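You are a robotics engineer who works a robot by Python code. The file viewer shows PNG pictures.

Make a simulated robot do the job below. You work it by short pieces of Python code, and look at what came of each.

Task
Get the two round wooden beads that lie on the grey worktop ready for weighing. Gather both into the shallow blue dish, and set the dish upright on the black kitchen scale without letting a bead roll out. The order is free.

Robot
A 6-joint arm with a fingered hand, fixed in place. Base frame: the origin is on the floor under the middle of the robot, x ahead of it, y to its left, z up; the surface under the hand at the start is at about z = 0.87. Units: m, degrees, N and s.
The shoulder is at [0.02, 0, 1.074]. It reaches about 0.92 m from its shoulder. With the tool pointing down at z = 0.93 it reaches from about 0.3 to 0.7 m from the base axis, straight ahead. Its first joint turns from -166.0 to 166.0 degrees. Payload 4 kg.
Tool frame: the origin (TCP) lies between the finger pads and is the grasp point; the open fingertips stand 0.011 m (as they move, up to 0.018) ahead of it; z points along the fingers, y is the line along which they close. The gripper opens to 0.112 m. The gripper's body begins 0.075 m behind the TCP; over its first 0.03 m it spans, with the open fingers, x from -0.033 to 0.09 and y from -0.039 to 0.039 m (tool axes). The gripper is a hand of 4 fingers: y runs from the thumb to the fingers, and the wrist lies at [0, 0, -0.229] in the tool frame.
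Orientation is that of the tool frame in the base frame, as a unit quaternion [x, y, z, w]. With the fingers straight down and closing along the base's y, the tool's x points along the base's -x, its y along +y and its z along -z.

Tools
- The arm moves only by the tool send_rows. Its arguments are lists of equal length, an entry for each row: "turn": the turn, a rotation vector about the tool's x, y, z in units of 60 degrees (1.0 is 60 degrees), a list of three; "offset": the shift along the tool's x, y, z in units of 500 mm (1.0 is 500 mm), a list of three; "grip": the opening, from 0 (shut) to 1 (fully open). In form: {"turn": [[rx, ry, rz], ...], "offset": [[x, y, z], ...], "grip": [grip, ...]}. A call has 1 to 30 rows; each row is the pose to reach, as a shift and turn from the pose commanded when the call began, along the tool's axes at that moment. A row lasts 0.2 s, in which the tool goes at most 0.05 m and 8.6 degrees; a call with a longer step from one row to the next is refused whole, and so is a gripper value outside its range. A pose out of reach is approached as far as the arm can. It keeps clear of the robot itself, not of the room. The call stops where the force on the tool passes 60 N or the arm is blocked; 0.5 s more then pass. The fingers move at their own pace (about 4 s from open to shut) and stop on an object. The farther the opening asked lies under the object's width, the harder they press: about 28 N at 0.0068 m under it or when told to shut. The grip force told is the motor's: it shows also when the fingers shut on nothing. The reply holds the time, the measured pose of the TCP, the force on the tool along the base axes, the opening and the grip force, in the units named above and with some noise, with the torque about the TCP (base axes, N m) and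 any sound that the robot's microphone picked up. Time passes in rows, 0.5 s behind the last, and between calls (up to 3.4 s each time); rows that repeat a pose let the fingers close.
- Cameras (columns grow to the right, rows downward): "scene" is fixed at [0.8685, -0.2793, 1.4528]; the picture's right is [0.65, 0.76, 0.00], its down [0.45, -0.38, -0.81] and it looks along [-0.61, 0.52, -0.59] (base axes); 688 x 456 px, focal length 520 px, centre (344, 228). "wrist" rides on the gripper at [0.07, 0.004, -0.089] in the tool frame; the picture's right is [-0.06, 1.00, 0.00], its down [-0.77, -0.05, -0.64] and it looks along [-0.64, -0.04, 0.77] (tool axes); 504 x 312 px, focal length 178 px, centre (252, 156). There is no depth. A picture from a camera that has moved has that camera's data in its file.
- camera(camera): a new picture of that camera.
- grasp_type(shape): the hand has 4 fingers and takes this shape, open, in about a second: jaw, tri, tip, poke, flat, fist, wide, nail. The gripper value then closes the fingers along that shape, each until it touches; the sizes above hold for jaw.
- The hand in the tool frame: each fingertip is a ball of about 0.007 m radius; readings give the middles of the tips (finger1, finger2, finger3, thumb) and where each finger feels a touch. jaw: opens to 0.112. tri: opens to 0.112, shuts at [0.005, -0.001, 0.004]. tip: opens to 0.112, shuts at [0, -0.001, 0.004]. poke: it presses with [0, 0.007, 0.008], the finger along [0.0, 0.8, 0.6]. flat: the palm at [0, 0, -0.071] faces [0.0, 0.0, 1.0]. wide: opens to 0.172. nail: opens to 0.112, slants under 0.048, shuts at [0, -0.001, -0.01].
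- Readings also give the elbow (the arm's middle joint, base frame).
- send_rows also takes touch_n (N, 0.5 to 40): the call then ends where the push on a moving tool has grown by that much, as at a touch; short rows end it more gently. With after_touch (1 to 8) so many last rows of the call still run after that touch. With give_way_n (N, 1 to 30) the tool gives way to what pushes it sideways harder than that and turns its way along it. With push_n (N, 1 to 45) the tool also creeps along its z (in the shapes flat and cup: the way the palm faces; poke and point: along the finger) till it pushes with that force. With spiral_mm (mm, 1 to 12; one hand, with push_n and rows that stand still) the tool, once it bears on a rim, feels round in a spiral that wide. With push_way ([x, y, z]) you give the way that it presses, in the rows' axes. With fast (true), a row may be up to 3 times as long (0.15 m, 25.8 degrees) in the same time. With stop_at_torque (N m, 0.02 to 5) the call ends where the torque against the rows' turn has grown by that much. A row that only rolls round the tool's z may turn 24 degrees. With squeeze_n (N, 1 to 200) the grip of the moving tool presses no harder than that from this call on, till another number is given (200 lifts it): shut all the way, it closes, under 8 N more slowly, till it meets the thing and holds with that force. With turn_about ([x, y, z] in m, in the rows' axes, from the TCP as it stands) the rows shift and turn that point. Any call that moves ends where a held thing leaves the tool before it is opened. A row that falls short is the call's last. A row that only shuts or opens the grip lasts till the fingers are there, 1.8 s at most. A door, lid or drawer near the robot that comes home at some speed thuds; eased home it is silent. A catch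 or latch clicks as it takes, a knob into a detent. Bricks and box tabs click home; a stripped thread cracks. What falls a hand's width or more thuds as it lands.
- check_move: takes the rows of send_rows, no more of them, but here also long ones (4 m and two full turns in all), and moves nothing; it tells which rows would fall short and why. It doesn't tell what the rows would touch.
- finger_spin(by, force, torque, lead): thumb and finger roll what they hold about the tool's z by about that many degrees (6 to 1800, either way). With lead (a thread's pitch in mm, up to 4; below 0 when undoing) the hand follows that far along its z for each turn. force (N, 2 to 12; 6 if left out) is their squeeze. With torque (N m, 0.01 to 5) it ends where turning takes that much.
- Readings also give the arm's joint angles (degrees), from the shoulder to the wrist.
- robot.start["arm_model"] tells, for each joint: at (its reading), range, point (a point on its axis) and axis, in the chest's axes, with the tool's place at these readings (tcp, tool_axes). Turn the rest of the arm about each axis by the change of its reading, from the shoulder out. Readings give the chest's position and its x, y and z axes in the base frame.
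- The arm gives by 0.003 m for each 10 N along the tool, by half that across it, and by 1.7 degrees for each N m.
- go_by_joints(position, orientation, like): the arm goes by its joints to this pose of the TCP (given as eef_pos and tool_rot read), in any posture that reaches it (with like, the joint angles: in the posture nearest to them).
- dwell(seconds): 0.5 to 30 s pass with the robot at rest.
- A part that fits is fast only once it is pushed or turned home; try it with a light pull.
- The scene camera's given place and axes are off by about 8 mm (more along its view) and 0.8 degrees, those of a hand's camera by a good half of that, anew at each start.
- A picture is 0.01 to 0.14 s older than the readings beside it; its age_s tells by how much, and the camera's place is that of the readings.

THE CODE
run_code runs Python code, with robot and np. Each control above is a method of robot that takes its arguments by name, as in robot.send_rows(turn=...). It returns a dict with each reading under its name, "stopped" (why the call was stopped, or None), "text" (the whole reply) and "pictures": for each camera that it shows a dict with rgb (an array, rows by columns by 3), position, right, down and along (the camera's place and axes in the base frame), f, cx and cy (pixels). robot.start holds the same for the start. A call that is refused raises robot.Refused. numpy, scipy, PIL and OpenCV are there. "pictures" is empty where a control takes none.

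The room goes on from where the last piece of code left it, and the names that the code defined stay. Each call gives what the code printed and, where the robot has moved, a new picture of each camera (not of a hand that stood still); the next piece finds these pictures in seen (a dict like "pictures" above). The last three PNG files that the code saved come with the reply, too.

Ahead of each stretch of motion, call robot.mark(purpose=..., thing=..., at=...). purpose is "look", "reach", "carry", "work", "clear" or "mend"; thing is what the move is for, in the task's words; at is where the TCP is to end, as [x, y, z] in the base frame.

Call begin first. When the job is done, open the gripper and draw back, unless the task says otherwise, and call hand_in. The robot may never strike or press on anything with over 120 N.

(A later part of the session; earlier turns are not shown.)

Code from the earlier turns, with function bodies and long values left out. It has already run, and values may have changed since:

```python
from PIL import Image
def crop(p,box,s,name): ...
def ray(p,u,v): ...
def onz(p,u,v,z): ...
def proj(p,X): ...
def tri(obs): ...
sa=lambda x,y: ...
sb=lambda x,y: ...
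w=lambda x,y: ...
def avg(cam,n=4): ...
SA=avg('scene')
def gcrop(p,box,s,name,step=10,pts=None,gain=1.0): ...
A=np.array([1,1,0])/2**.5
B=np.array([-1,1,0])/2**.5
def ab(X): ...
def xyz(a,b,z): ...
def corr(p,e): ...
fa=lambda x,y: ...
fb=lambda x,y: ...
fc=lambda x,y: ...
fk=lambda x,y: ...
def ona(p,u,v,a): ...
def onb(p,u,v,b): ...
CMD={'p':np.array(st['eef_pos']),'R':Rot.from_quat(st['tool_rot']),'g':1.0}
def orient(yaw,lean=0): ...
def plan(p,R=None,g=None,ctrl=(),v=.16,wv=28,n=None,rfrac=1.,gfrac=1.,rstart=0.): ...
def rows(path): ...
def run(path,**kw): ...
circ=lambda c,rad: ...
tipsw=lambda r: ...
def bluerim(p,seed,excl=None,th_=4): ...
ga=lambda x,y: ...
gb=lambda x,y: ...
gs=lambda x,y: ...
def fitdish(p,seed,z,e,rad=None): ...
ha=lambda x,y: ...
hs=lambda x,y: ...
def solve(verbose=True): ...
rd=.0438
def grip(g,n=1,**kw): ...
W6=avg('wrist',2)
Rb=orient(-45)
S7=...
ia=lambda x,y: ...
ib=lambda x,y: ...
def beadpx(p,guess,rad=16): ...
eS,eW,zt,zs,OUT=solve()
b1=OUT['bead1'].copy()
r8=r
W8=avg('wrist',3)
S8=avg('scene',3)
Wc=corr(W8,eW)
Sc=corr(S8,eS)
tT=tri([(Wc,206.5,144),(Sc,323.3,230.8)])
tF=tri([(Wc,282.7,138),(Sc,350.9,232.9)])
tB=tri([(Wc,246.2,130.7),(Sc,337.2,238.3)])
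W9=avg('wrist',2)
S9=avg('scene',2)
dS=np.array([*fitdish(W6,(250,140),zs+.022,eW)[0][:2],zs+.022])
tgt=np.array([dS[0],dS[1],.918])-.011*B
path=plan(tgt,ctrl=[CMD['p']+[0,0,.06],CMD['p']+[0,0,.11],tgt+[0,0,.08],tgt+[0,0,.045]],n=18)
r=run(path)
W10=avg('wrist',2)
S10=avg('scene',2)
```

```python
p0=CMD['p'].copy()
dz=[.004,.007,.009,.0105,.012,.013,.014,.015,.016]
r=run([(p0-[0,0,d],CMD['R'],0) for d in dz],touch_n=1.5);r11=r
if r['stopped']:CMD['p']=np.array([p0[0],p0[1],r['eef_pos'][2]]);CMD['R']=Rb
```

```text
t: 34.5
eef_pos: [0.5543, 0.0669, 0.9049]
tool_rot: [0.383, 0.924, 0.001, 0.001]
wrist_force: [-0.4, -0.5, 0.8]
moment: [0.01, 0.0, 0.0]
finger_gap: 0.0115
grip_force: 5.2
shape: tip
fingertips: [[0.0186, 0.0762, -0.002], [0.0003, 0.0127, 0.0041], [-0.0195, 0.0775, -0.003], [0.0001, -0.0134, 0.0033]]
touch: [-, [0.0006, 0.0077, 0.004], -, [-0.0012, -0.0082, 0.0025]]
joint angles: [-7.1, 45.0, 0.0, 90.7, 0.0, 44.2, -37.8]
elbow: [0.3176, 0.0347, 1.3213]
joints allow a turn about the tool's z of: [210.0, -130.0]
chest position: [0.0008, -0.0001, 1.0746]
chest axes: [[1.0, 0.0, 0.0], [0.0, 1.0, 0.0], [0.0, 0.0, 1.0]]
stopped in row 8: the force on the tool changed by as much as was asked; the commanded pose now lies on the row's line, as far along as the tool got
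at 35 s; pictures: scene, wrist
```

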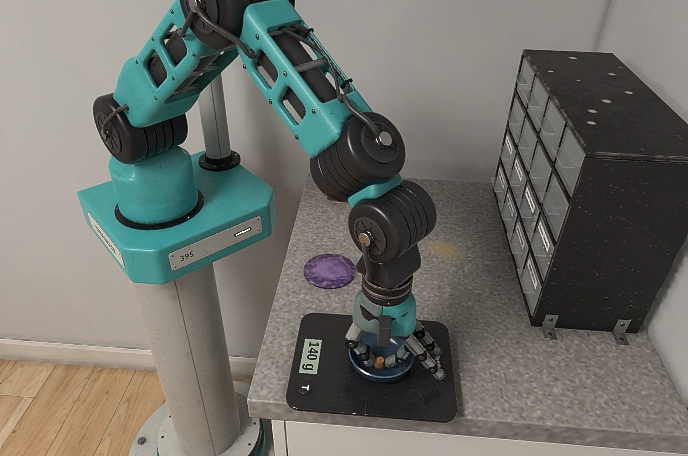

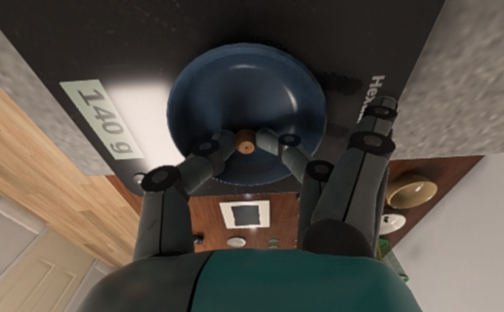

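```python
uv2=beadpx(S7,(354,213),6);print(uv2)
Sc=corr(S7,eS)
b2=onz(Sc,*uv2[0],zt+.007)+(b1-onz(Sc,*beadpx(S7,(337,238),9)[0],zt+.007));print(b2,ab(b2))
robot.mark(purpose="clear",thing="first wooden bead",at=CMD['p'].tolist())
r=grip(.25)
if r['finger_gap']>.022:
    tgt=np.array([b2[0],b2[1],.896])+.001*A
    robot.mark(purpose="reach",thing="second wooden bead",at=[float(tgt[0]),float(tgt[1]),.883])
    path=plan(tgt,ctrl=[CMD['p']+[0,0,.06],CMD['p']+[0,0,.10],tgt+[0,0,.09],tgt+[0,0,.045]],n=19)
    path=[(p,R,.25 if i<6 else .3) for i,(p,R,g) in enumerate(path)]
    r=run(path);r12=r
    W12=avg('wrist',3);S12=avg('scene',3)
    gcrop(W12,(180,70,320,190),8,'a.png',gain=1.2,pts=proj(corr(W12,eW),np.r_[[b2],tipsw(r)]))
    gcrop(S12,(310,140,420,250),8,'b.png',gain=1.2,pts=proj(corr(S12,eS),np.r_[[b2],tipsw(r)]))
```

```text
((np.float64(354.40153631284915), np.float64(212.97870111731842)), (np.float64(7.5), np.float64(8.0)))
[0.2422 0.296  0.8767] [0.3805 0.038  0.8767]
t: 36.2
eef_pos: [0.5543, 0.0669, 0.9049]
tool_rot: [0.383, 0.924, 0.001, 0.001]
wrist_force: [-0.2, 0.1, -0.2]
mean force: [-0.1, -0.13, 0.6]
moment: [-0.02, 0.03, -0.01]
finger_gap: 0.0278
grip_force: 0.0
shape: tip
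fingertips: [[0.0191, 0.0805, -0.0062], [0.0008, 0.0213, 0.0057], [-0.019, 0.0824, -0.0068], [0.0001, -0.0224, 0.0026]]
touch: [-, [0.0008, 0.021, 0.0121], -, -]
joint angles: [-7.1, 45.0, 0.0, 90.7, 0.0, 44.2, -37.8]
elbow: [0.3176, 0.0347, 1.3213]
joints allow a turn about the tool's z of: [210.0, -130.0]
chest position: [0.0008, -0.0001, 1.0746]
chest axes: [[1.0, 0.0, 0.0], [0.0, 1.0, 0.0], [0.0, 0.0, 1.0]]
t: 40.4
eef_pos: [0.2434, 0.2969, 0.8955]
tool_rot: [0.383, 0.924, 0.001, 0.001]
wrist_force: [-0.5, -0.4, 0.4]
moment: [0.03, -0.01, 0.01]
finger_gap: 0.0324
grip_force: 0.2
shape: tip
fingertips: [[0.0187, 0.0845, -0.0084], [0.0004, 0.0228, 0.005], [-0.019, 0.0824, -0.0068], [0.0009, -0.0254, 0.003]]
joint angles: [-53.2, 30.1, 0.0, 128.7, 0.1, 21.2, 8.2]
elbow: [0.1558, 0.1843, 1.3936]
joints allow a turn about the tool's z of: [160.0, -180.0]
chest position: [0.0008, -0.0001, 1.0746]
chest axes: [[1.0, 0.0, 0.0], [0.0, 1.0, 0.0], [0.0, 0.0, 1.0]]
at 40 s; pictures: scene, wrist, a.png, b.png
```

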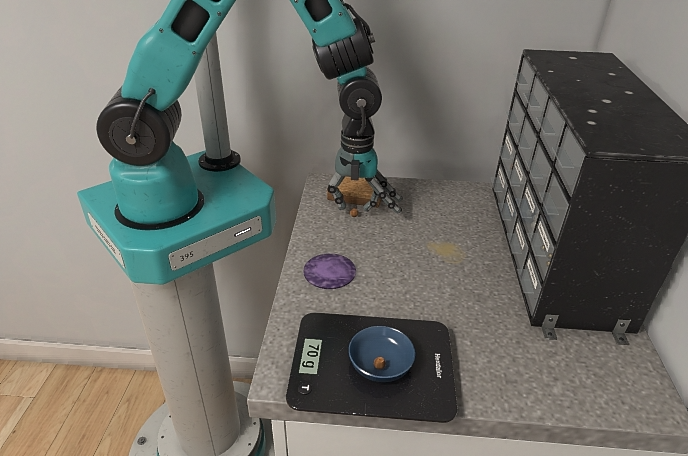

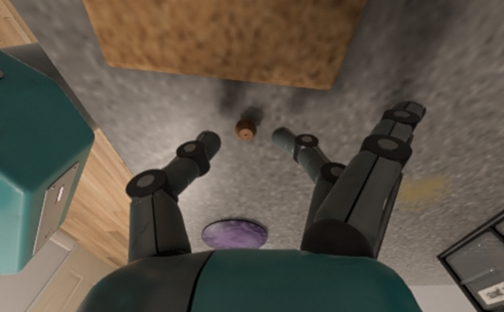

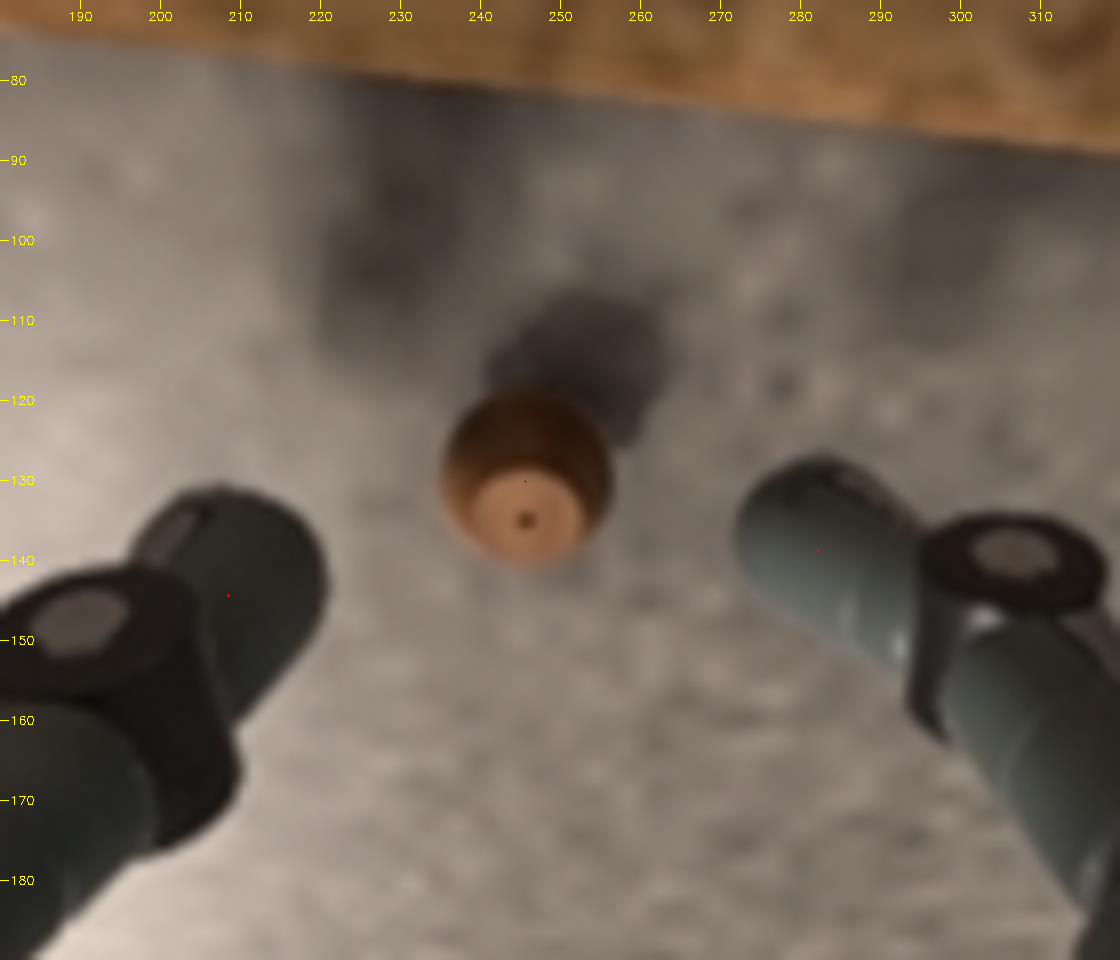

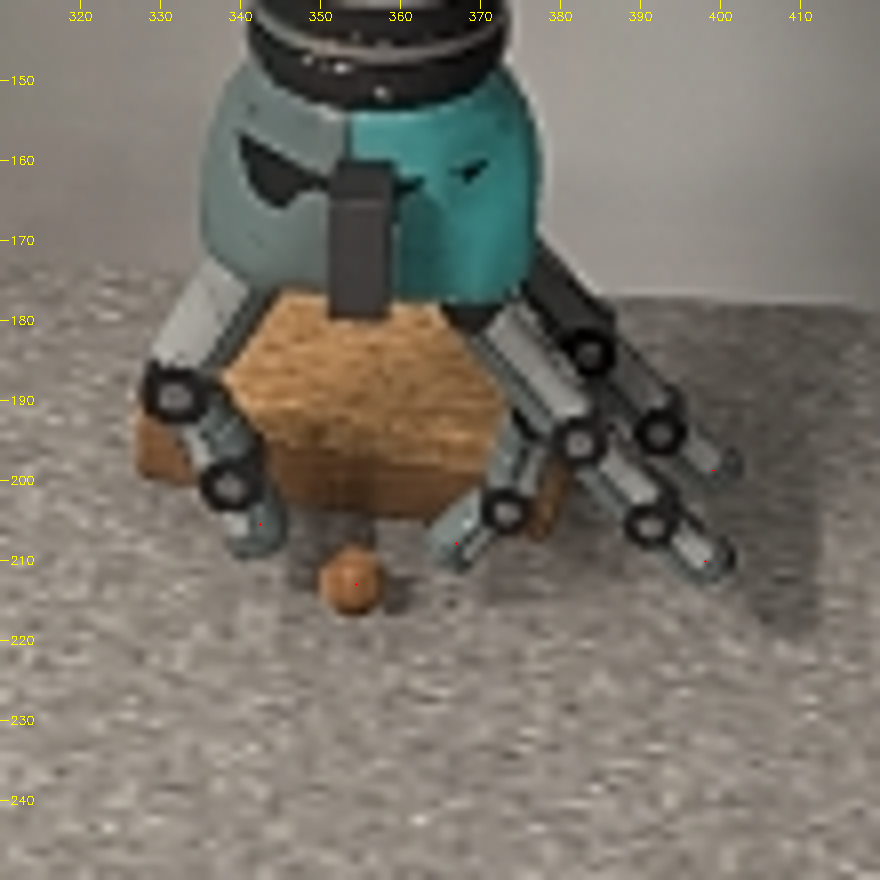

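```python
tgt=CMD['p']+.0008*B;tgt[2]=.8826
r=run(plan(tgt,n=4),touch_n=2.5)
r=grip(0,squeeze_n=5);r13=r
W13=avg('wrist',2);S13=avg('scene',2)
gcrop(W13,(180,70,320,190),8,'a.png',gain=1.2)
gcrop(S13,(290,300,470,420),6,'b.png',gain=1.3,pts=proj(corr(S13,eS),circ(dS,rd)))
bb=onz(corr(S13,eS),*beadpx(S13,(379,362),12)[0],zs+.0105);print('bead in dish',ab(bb-dS))
```

```text
t: 41.6
eef_pos: [0.2437, 0.2969, 0.882]
tool_rot: [0.383, 0.924, 0.0, 0.0]
wrist_force: [1.1, 0.1, -0.1]
moment: [0.01, 0.03, 0.02]
finger_gap: 0.0325
grip_force: 0.0
shape: tip
fingertips: [[0.0187, 0.0845, -0.0084], [0.0004, 0.0228, 0.005], [-0.019, 0.0824, -0.0068], [0.0009, -0.0254, 0.003]]
joint angles: [-53.3, 32.0, 0.0, 128.9, 0.1, 19.1, 8.3]
elbow: [0.16, 0.1893, 1.3855]
joints allow a turn about the tool's z of: [160.0, -180.0]
chest position: [0.0008, -0.0001, 1.0746]
chest axes: [[1.0, 0.0, 0.0], [0.0, 1.0, 0.0], [0.0, 0.0, 1.0]]
t: 43.3
eef_pos: [0.2438, 0.297, 0.8821]
tool_rot: [0.383, 0.924, 0.001, 0.001]
wrist_force: [0.0, 1.1, -0.9]
mean force: [0.06, -0.33, 0.31]
moment: [0.03, 0.02, 0.0]
finger_gap: 0.012
grip_force: 4.6
shape: tip
fingertips: [[0.0186, 0.0765, -0.002], [0.0007, 0.0118, 0.0038], [-0.02, 0.0786, -0.0027], [-0.0002, -0.0142, 0.0026]]
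touch: [-, [-0.0013, 0.0087, 0.0041], -, [-0.0015, -0.0078, 0.0026]]
joint angles: [-53.3, 32.0, 0.0, 128.9, 0.1, 19.1, 8.3]
elbow: [0.16, 0.1893, 1.3855]
joints allow a turn about the tool's z of: [160.0, -180.0]
chest position: [0.0008, -0.0001, 1.0746]
chest axes: [[1.0, 0.0, 0.0], [0.0, 1.0, 0.0], [0.0, 0.0, 1.0]]
bead in dish [-0.0017 -0.0108 -0.0115]
at 43 s; pictures: scene, wrist, a.png, b.png
```

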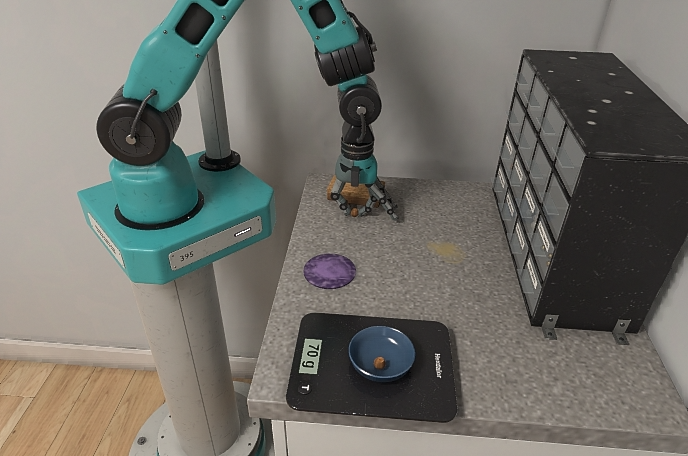

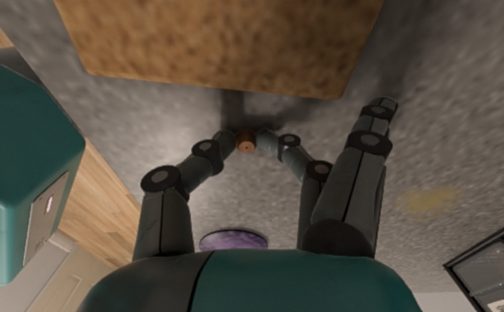

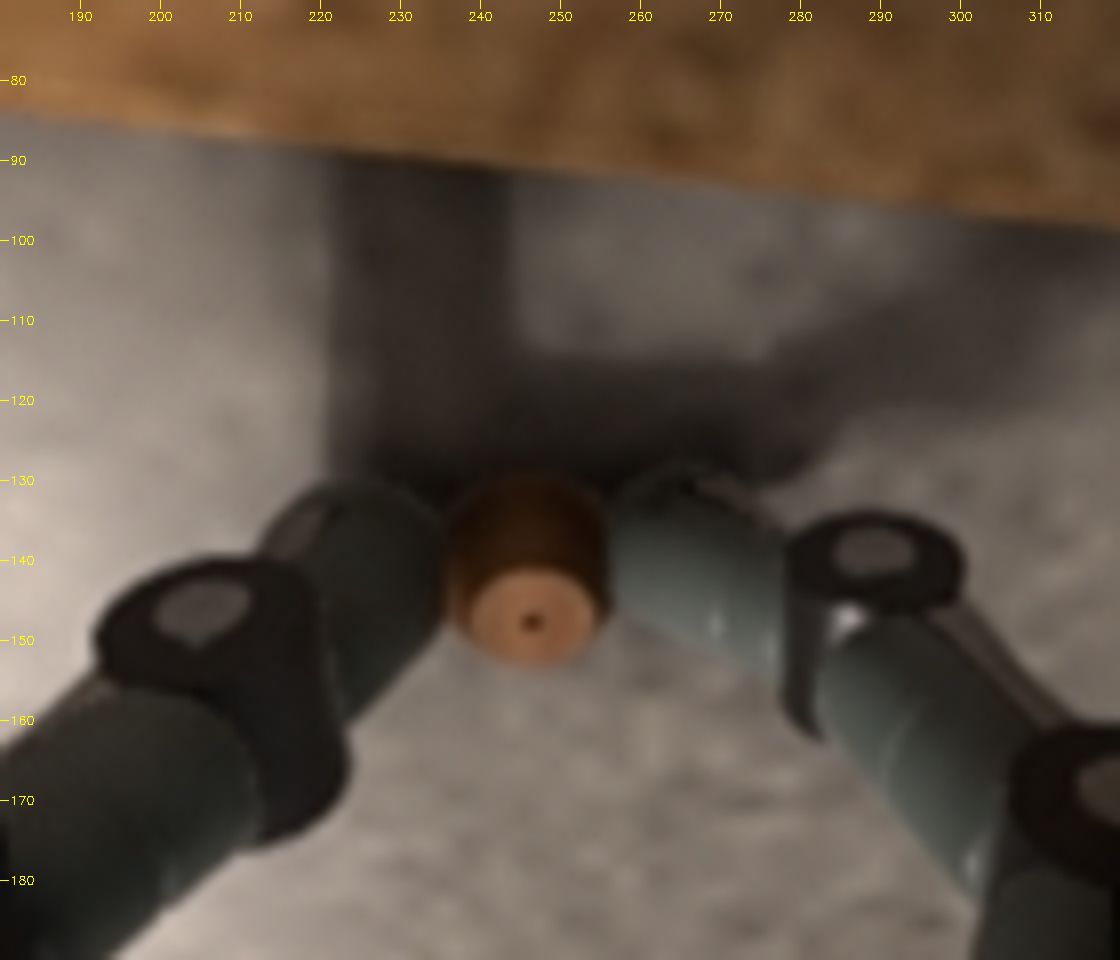

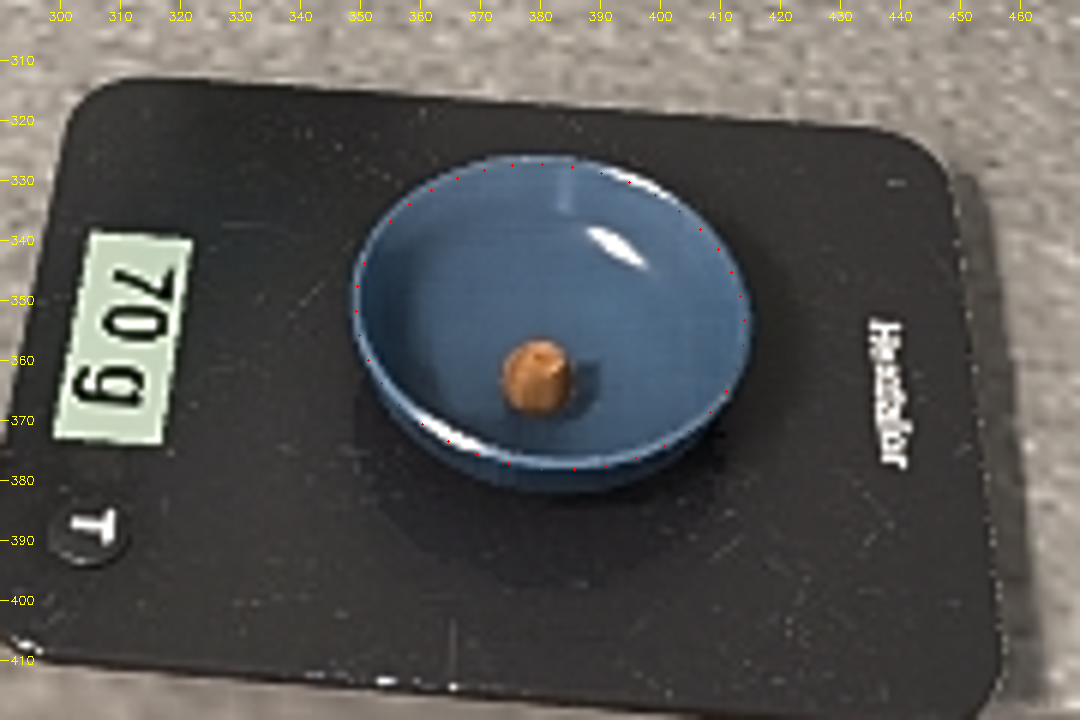

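```python
tgt=np.array([dS[0],dS[1],.917])+.012*B
robot.mark(purpose="carry",thing="second wooden bead",at=[float(tgt[0]),float(tgt[1]),.905])
path=plan(tgt,ctrl=[CMD['p']+[0,0,.06],CMD['p']+[0,0,.11],tgt+[0,0,.08],tgt+[0,0,.045]],n=19)
r=run(path);r14=r
W14=avg('wrist',2)
gcrop(W14,(140,50,360,210),6,'a.png',gain=1.3,pts=proj(corr(W14,eW),circ(dS,rd)))
```

```text
t: 47.5
eef_pos: [0.5378, 0.0817, 0.9156]
tool_rot: [0.383, 0.924, 0.001, 0.001]
wrist_force: [0.0, 0.2, 0.2]
moment: [0.0, 0.02, 0.03]
finger_gap: 0.0119
grip_force: 5.7
shape: tip
fingertips: [[0.0196, 0.0688, 0.001], [0.0007, 0.0118, 0.0038], [-0.0192, 0.0688, 0.0011], [-0.0002, -0.0142, 0.0026]]
touch: [-, [-0.001, 0.0084, 0.0038], -, [-0.0012, -0.0076, 0.0022]]
joint angles: [-9.0, 42.3, 0.0, 93.9, 0.0, 43.7, -36.0]
elbow: [0.3061, 0.0456, 1.3347]
joints allow a turn about the tool's z of: [200.0, -130.0]
chest position: [0.0008, -0.0001, 1.0746]
chest axes: [[1.0, 0.0, 0.0], [0.0, 1.0, 0.0], [0.0, 0.0, 1.0]]
at 48 s; pictures: scene, wrist, a.png
```

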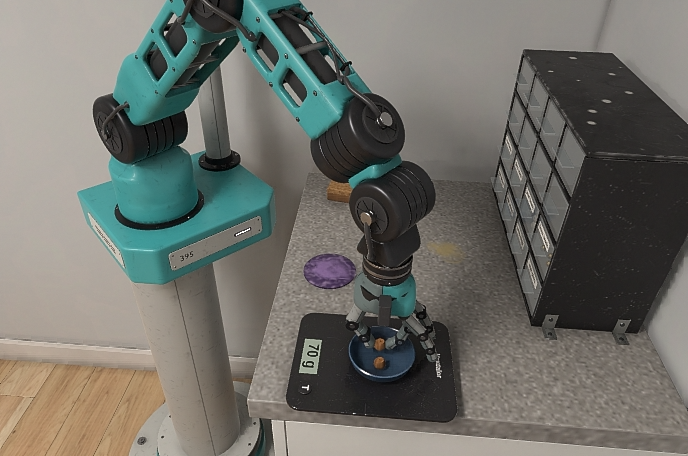

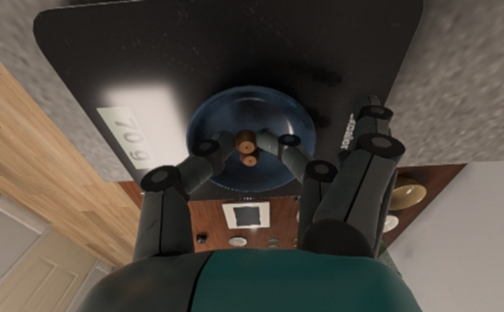

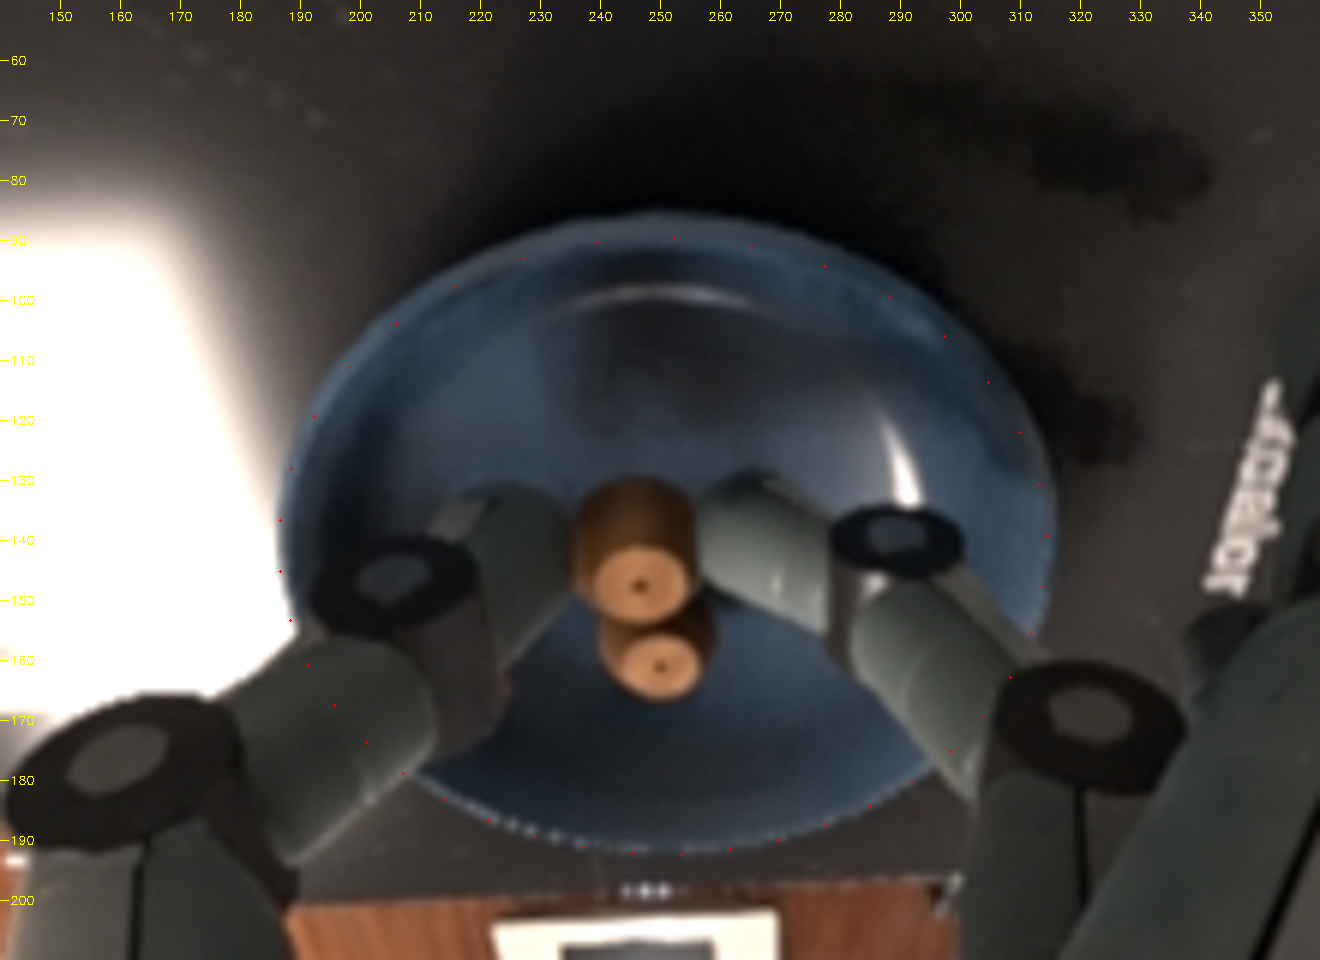

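```python
p0=CMD['p'].copy()
dz=[.003,.006,.008,.0095,.0105,.0115,.012]
r=run([(p0-[0,0,d],CMD['R'],0) for d in dz],touch_n=1.5);r15=r
if r['stopped']:CMD['p']=np.array([p0[0],p0[1],r['eef_pos'][2]]);CMD['R']=Rb
if r['eef_pos'][2]<.9068:
    tgt=xyz(.42,-.26,1.04)
    robot.mark(purpose="clear",thing="second wooden bead",at=tgt.tolist())
    r=grip(.24)
    path=plan(tgt,ctrl=[CMD['p']+[0,0,.06],CMD['p']+[0,0,.11]],n=17)
    k=next(i for i,(p,_,_) in enumerate(path) if p[2]>.935)
    path=[(p,R,.24 if i<k else min(1,.24+(i-k+1)*.08)) for i,(p,R,g) in enumerate(path)]
    r=run(path)
    SE=avg('scene',3)
    gcrop(SE,(280,290,470,430),6,'a.png',gain=1.3,pts=proj(corr(SE,eS),circ(dS,rd)))
    d=np.abs(SE['rgb']/SE['rgb'][330:,:240].mean()-SA['rgb']/SA['rgb'][330:,:240].mean()).mean(2)*500
    Image.fromarray(np.clip(d,0,255).astype(np.uint8)).save('b.png')
```

```text
t: 49.3
eef_pos: [0.5373, 0.0845, 0.9034]
tool_rot: [0.383, 0.924, 0.0, 0.0]
wrist_force: [0.6, 0.0, 0.1]
moment: [0.0, -0.03, 0.01]
finger_gap: 0.012
grip_force: 4.7
shape: tip
fingertips: [[0.0196, 0.0688, 0.001], [0.0007, 0.0118, 0.0038], [-0.0192, 0.0688, 0.0011], [-0.0002, -0.0142, 0.0026]]
touch: [-, [-0.0008, 0.0081, 0.0047], -, [-0.0008, -0.0076, 0.0028]]
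joint angles: [-9.2, 43.3, 0.0, 94.3, 0.0, 42.3, -35.8]
elbow: [0.3098, 0.0479, 1.3295]
joints allow a turn about the tool's z of: [200.0, -130.0]
chest position: [0.0008, -0.0001, 1.0746]
chest axes: [[1.0, 0.0, 0.0], [0.0, 1.0, 0.0], [0.0, 0.0, 1.0]]
t: 50.7
eef_pos: [0.5375, 0.0845, 0.9035]
tool_rot: [0.383, 0.924, 0.001, 0.001]
wrist_force: [-0.4, -0.3, 0.3]
mean force: [0.21, -0.03, -0.08]
moment: [-0.04, -0.04, 0.01]
finger_gap: 0.0252
grip_force: 0.0
shape: tip
fingertips: [[0.0189, 0.0825, -0.0076], [0.0, 0.0197, 0.0044], [-0.0192, 0.0822, -0.0068], [-0.0001, -0.0206, 0.0036]]
joint angles: [-9.2, 43.3, 0.0, 94.3, 0.0, 42.3, -35.8]
elbow: [0.3098, 0.0479, 1.3295]
joints allow a turn about the tool's z of: [200.0, -130.0]
chest position: [0.0008, -0.0001, 1.0746]
chest axes: [[1.0, 0.0, 0.0], [0.0, 1.0, 0.0], [0.0, 0.0, 1.0]]
t: 54.6
eef_pos: [0.4805, 0.1133, 1.0392]
tool_rot: [0.383, 0.924, 0.001, 0.001]
wrist_force: [0.7, -0.9, -1.1]
moment: [0.04, 0.0, 0.0]
finger_gap: 0.1109
grip_force: 0.1
shape: tip
fingertips: [[0.0195, 0.0833, -0.0075], [-0.0003, 0.063, 0.0039], [-0.0195, 0.0854, -0.0093], [-0.0002, -0.0631, 0.003]]
joint angles: [-13.7, 26.0, 0.0, 98.3, 0.0, 55.6, -31.3]
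elbow: [0.2183, 0.0483, 1.4077]
joints allow a turn about the tool's z of: [200.0, -140.0]
chest position: [0.0008, -0.0001, 1.0746]
chest axes: [[1.0, 0.0, 0.0], [0.0, 1.0, 0.0], [0.0, 0.0, 1.0]]
at 55 s; pictures: scene, wrist, a.png, b.png
```

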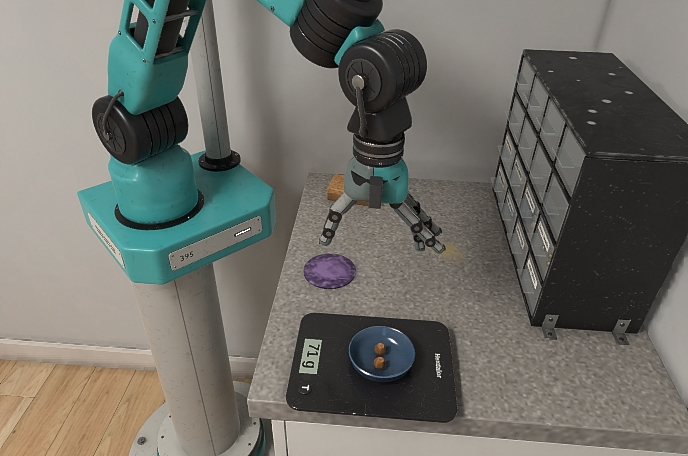

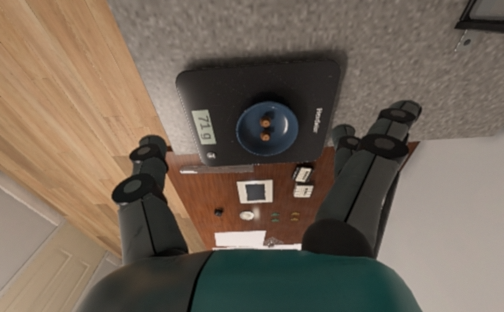

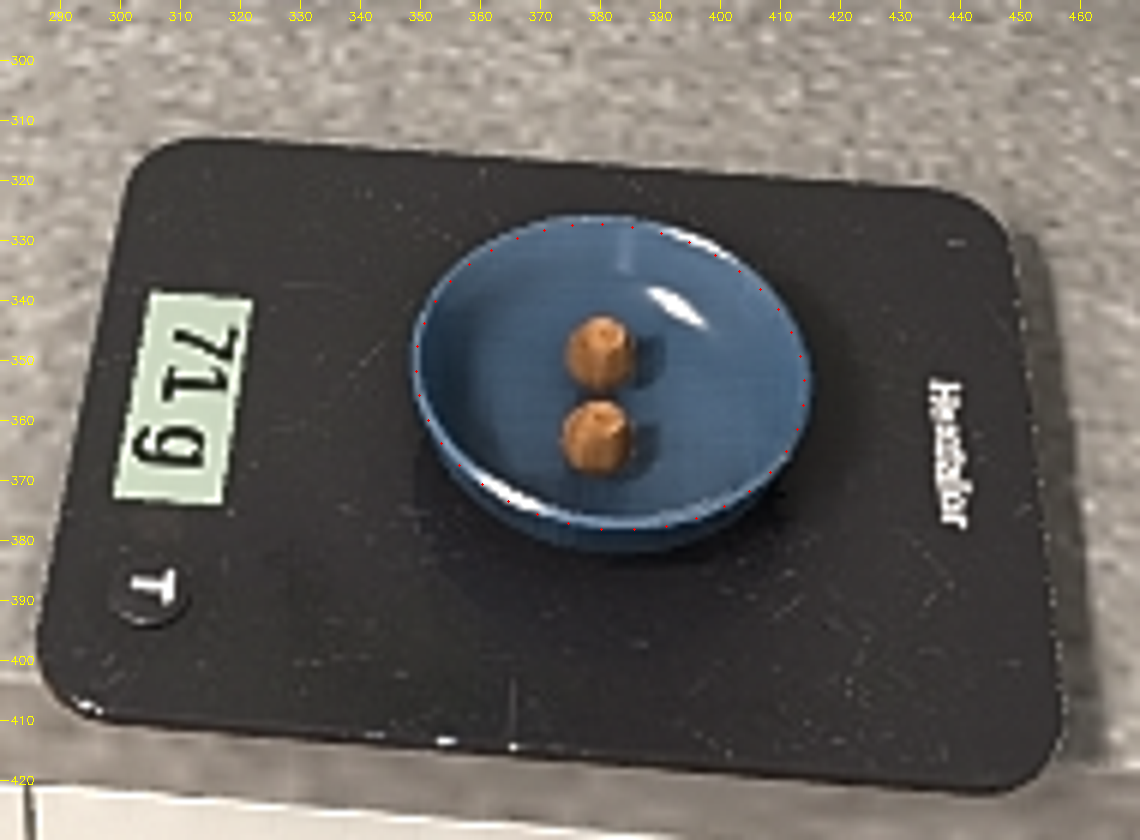

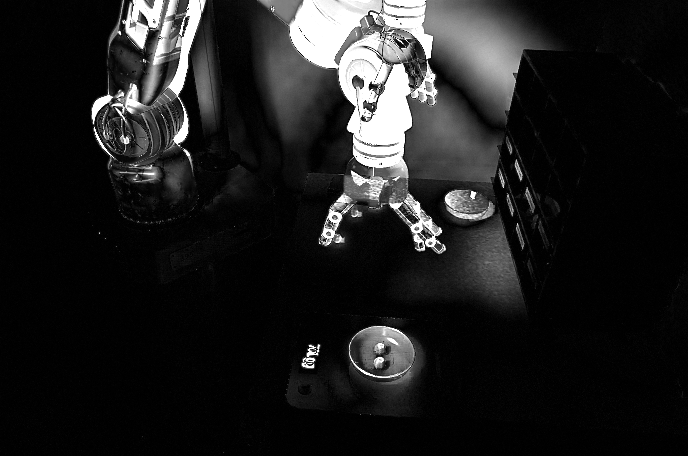

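Request:
hand_in()

```text
Handed in.
```

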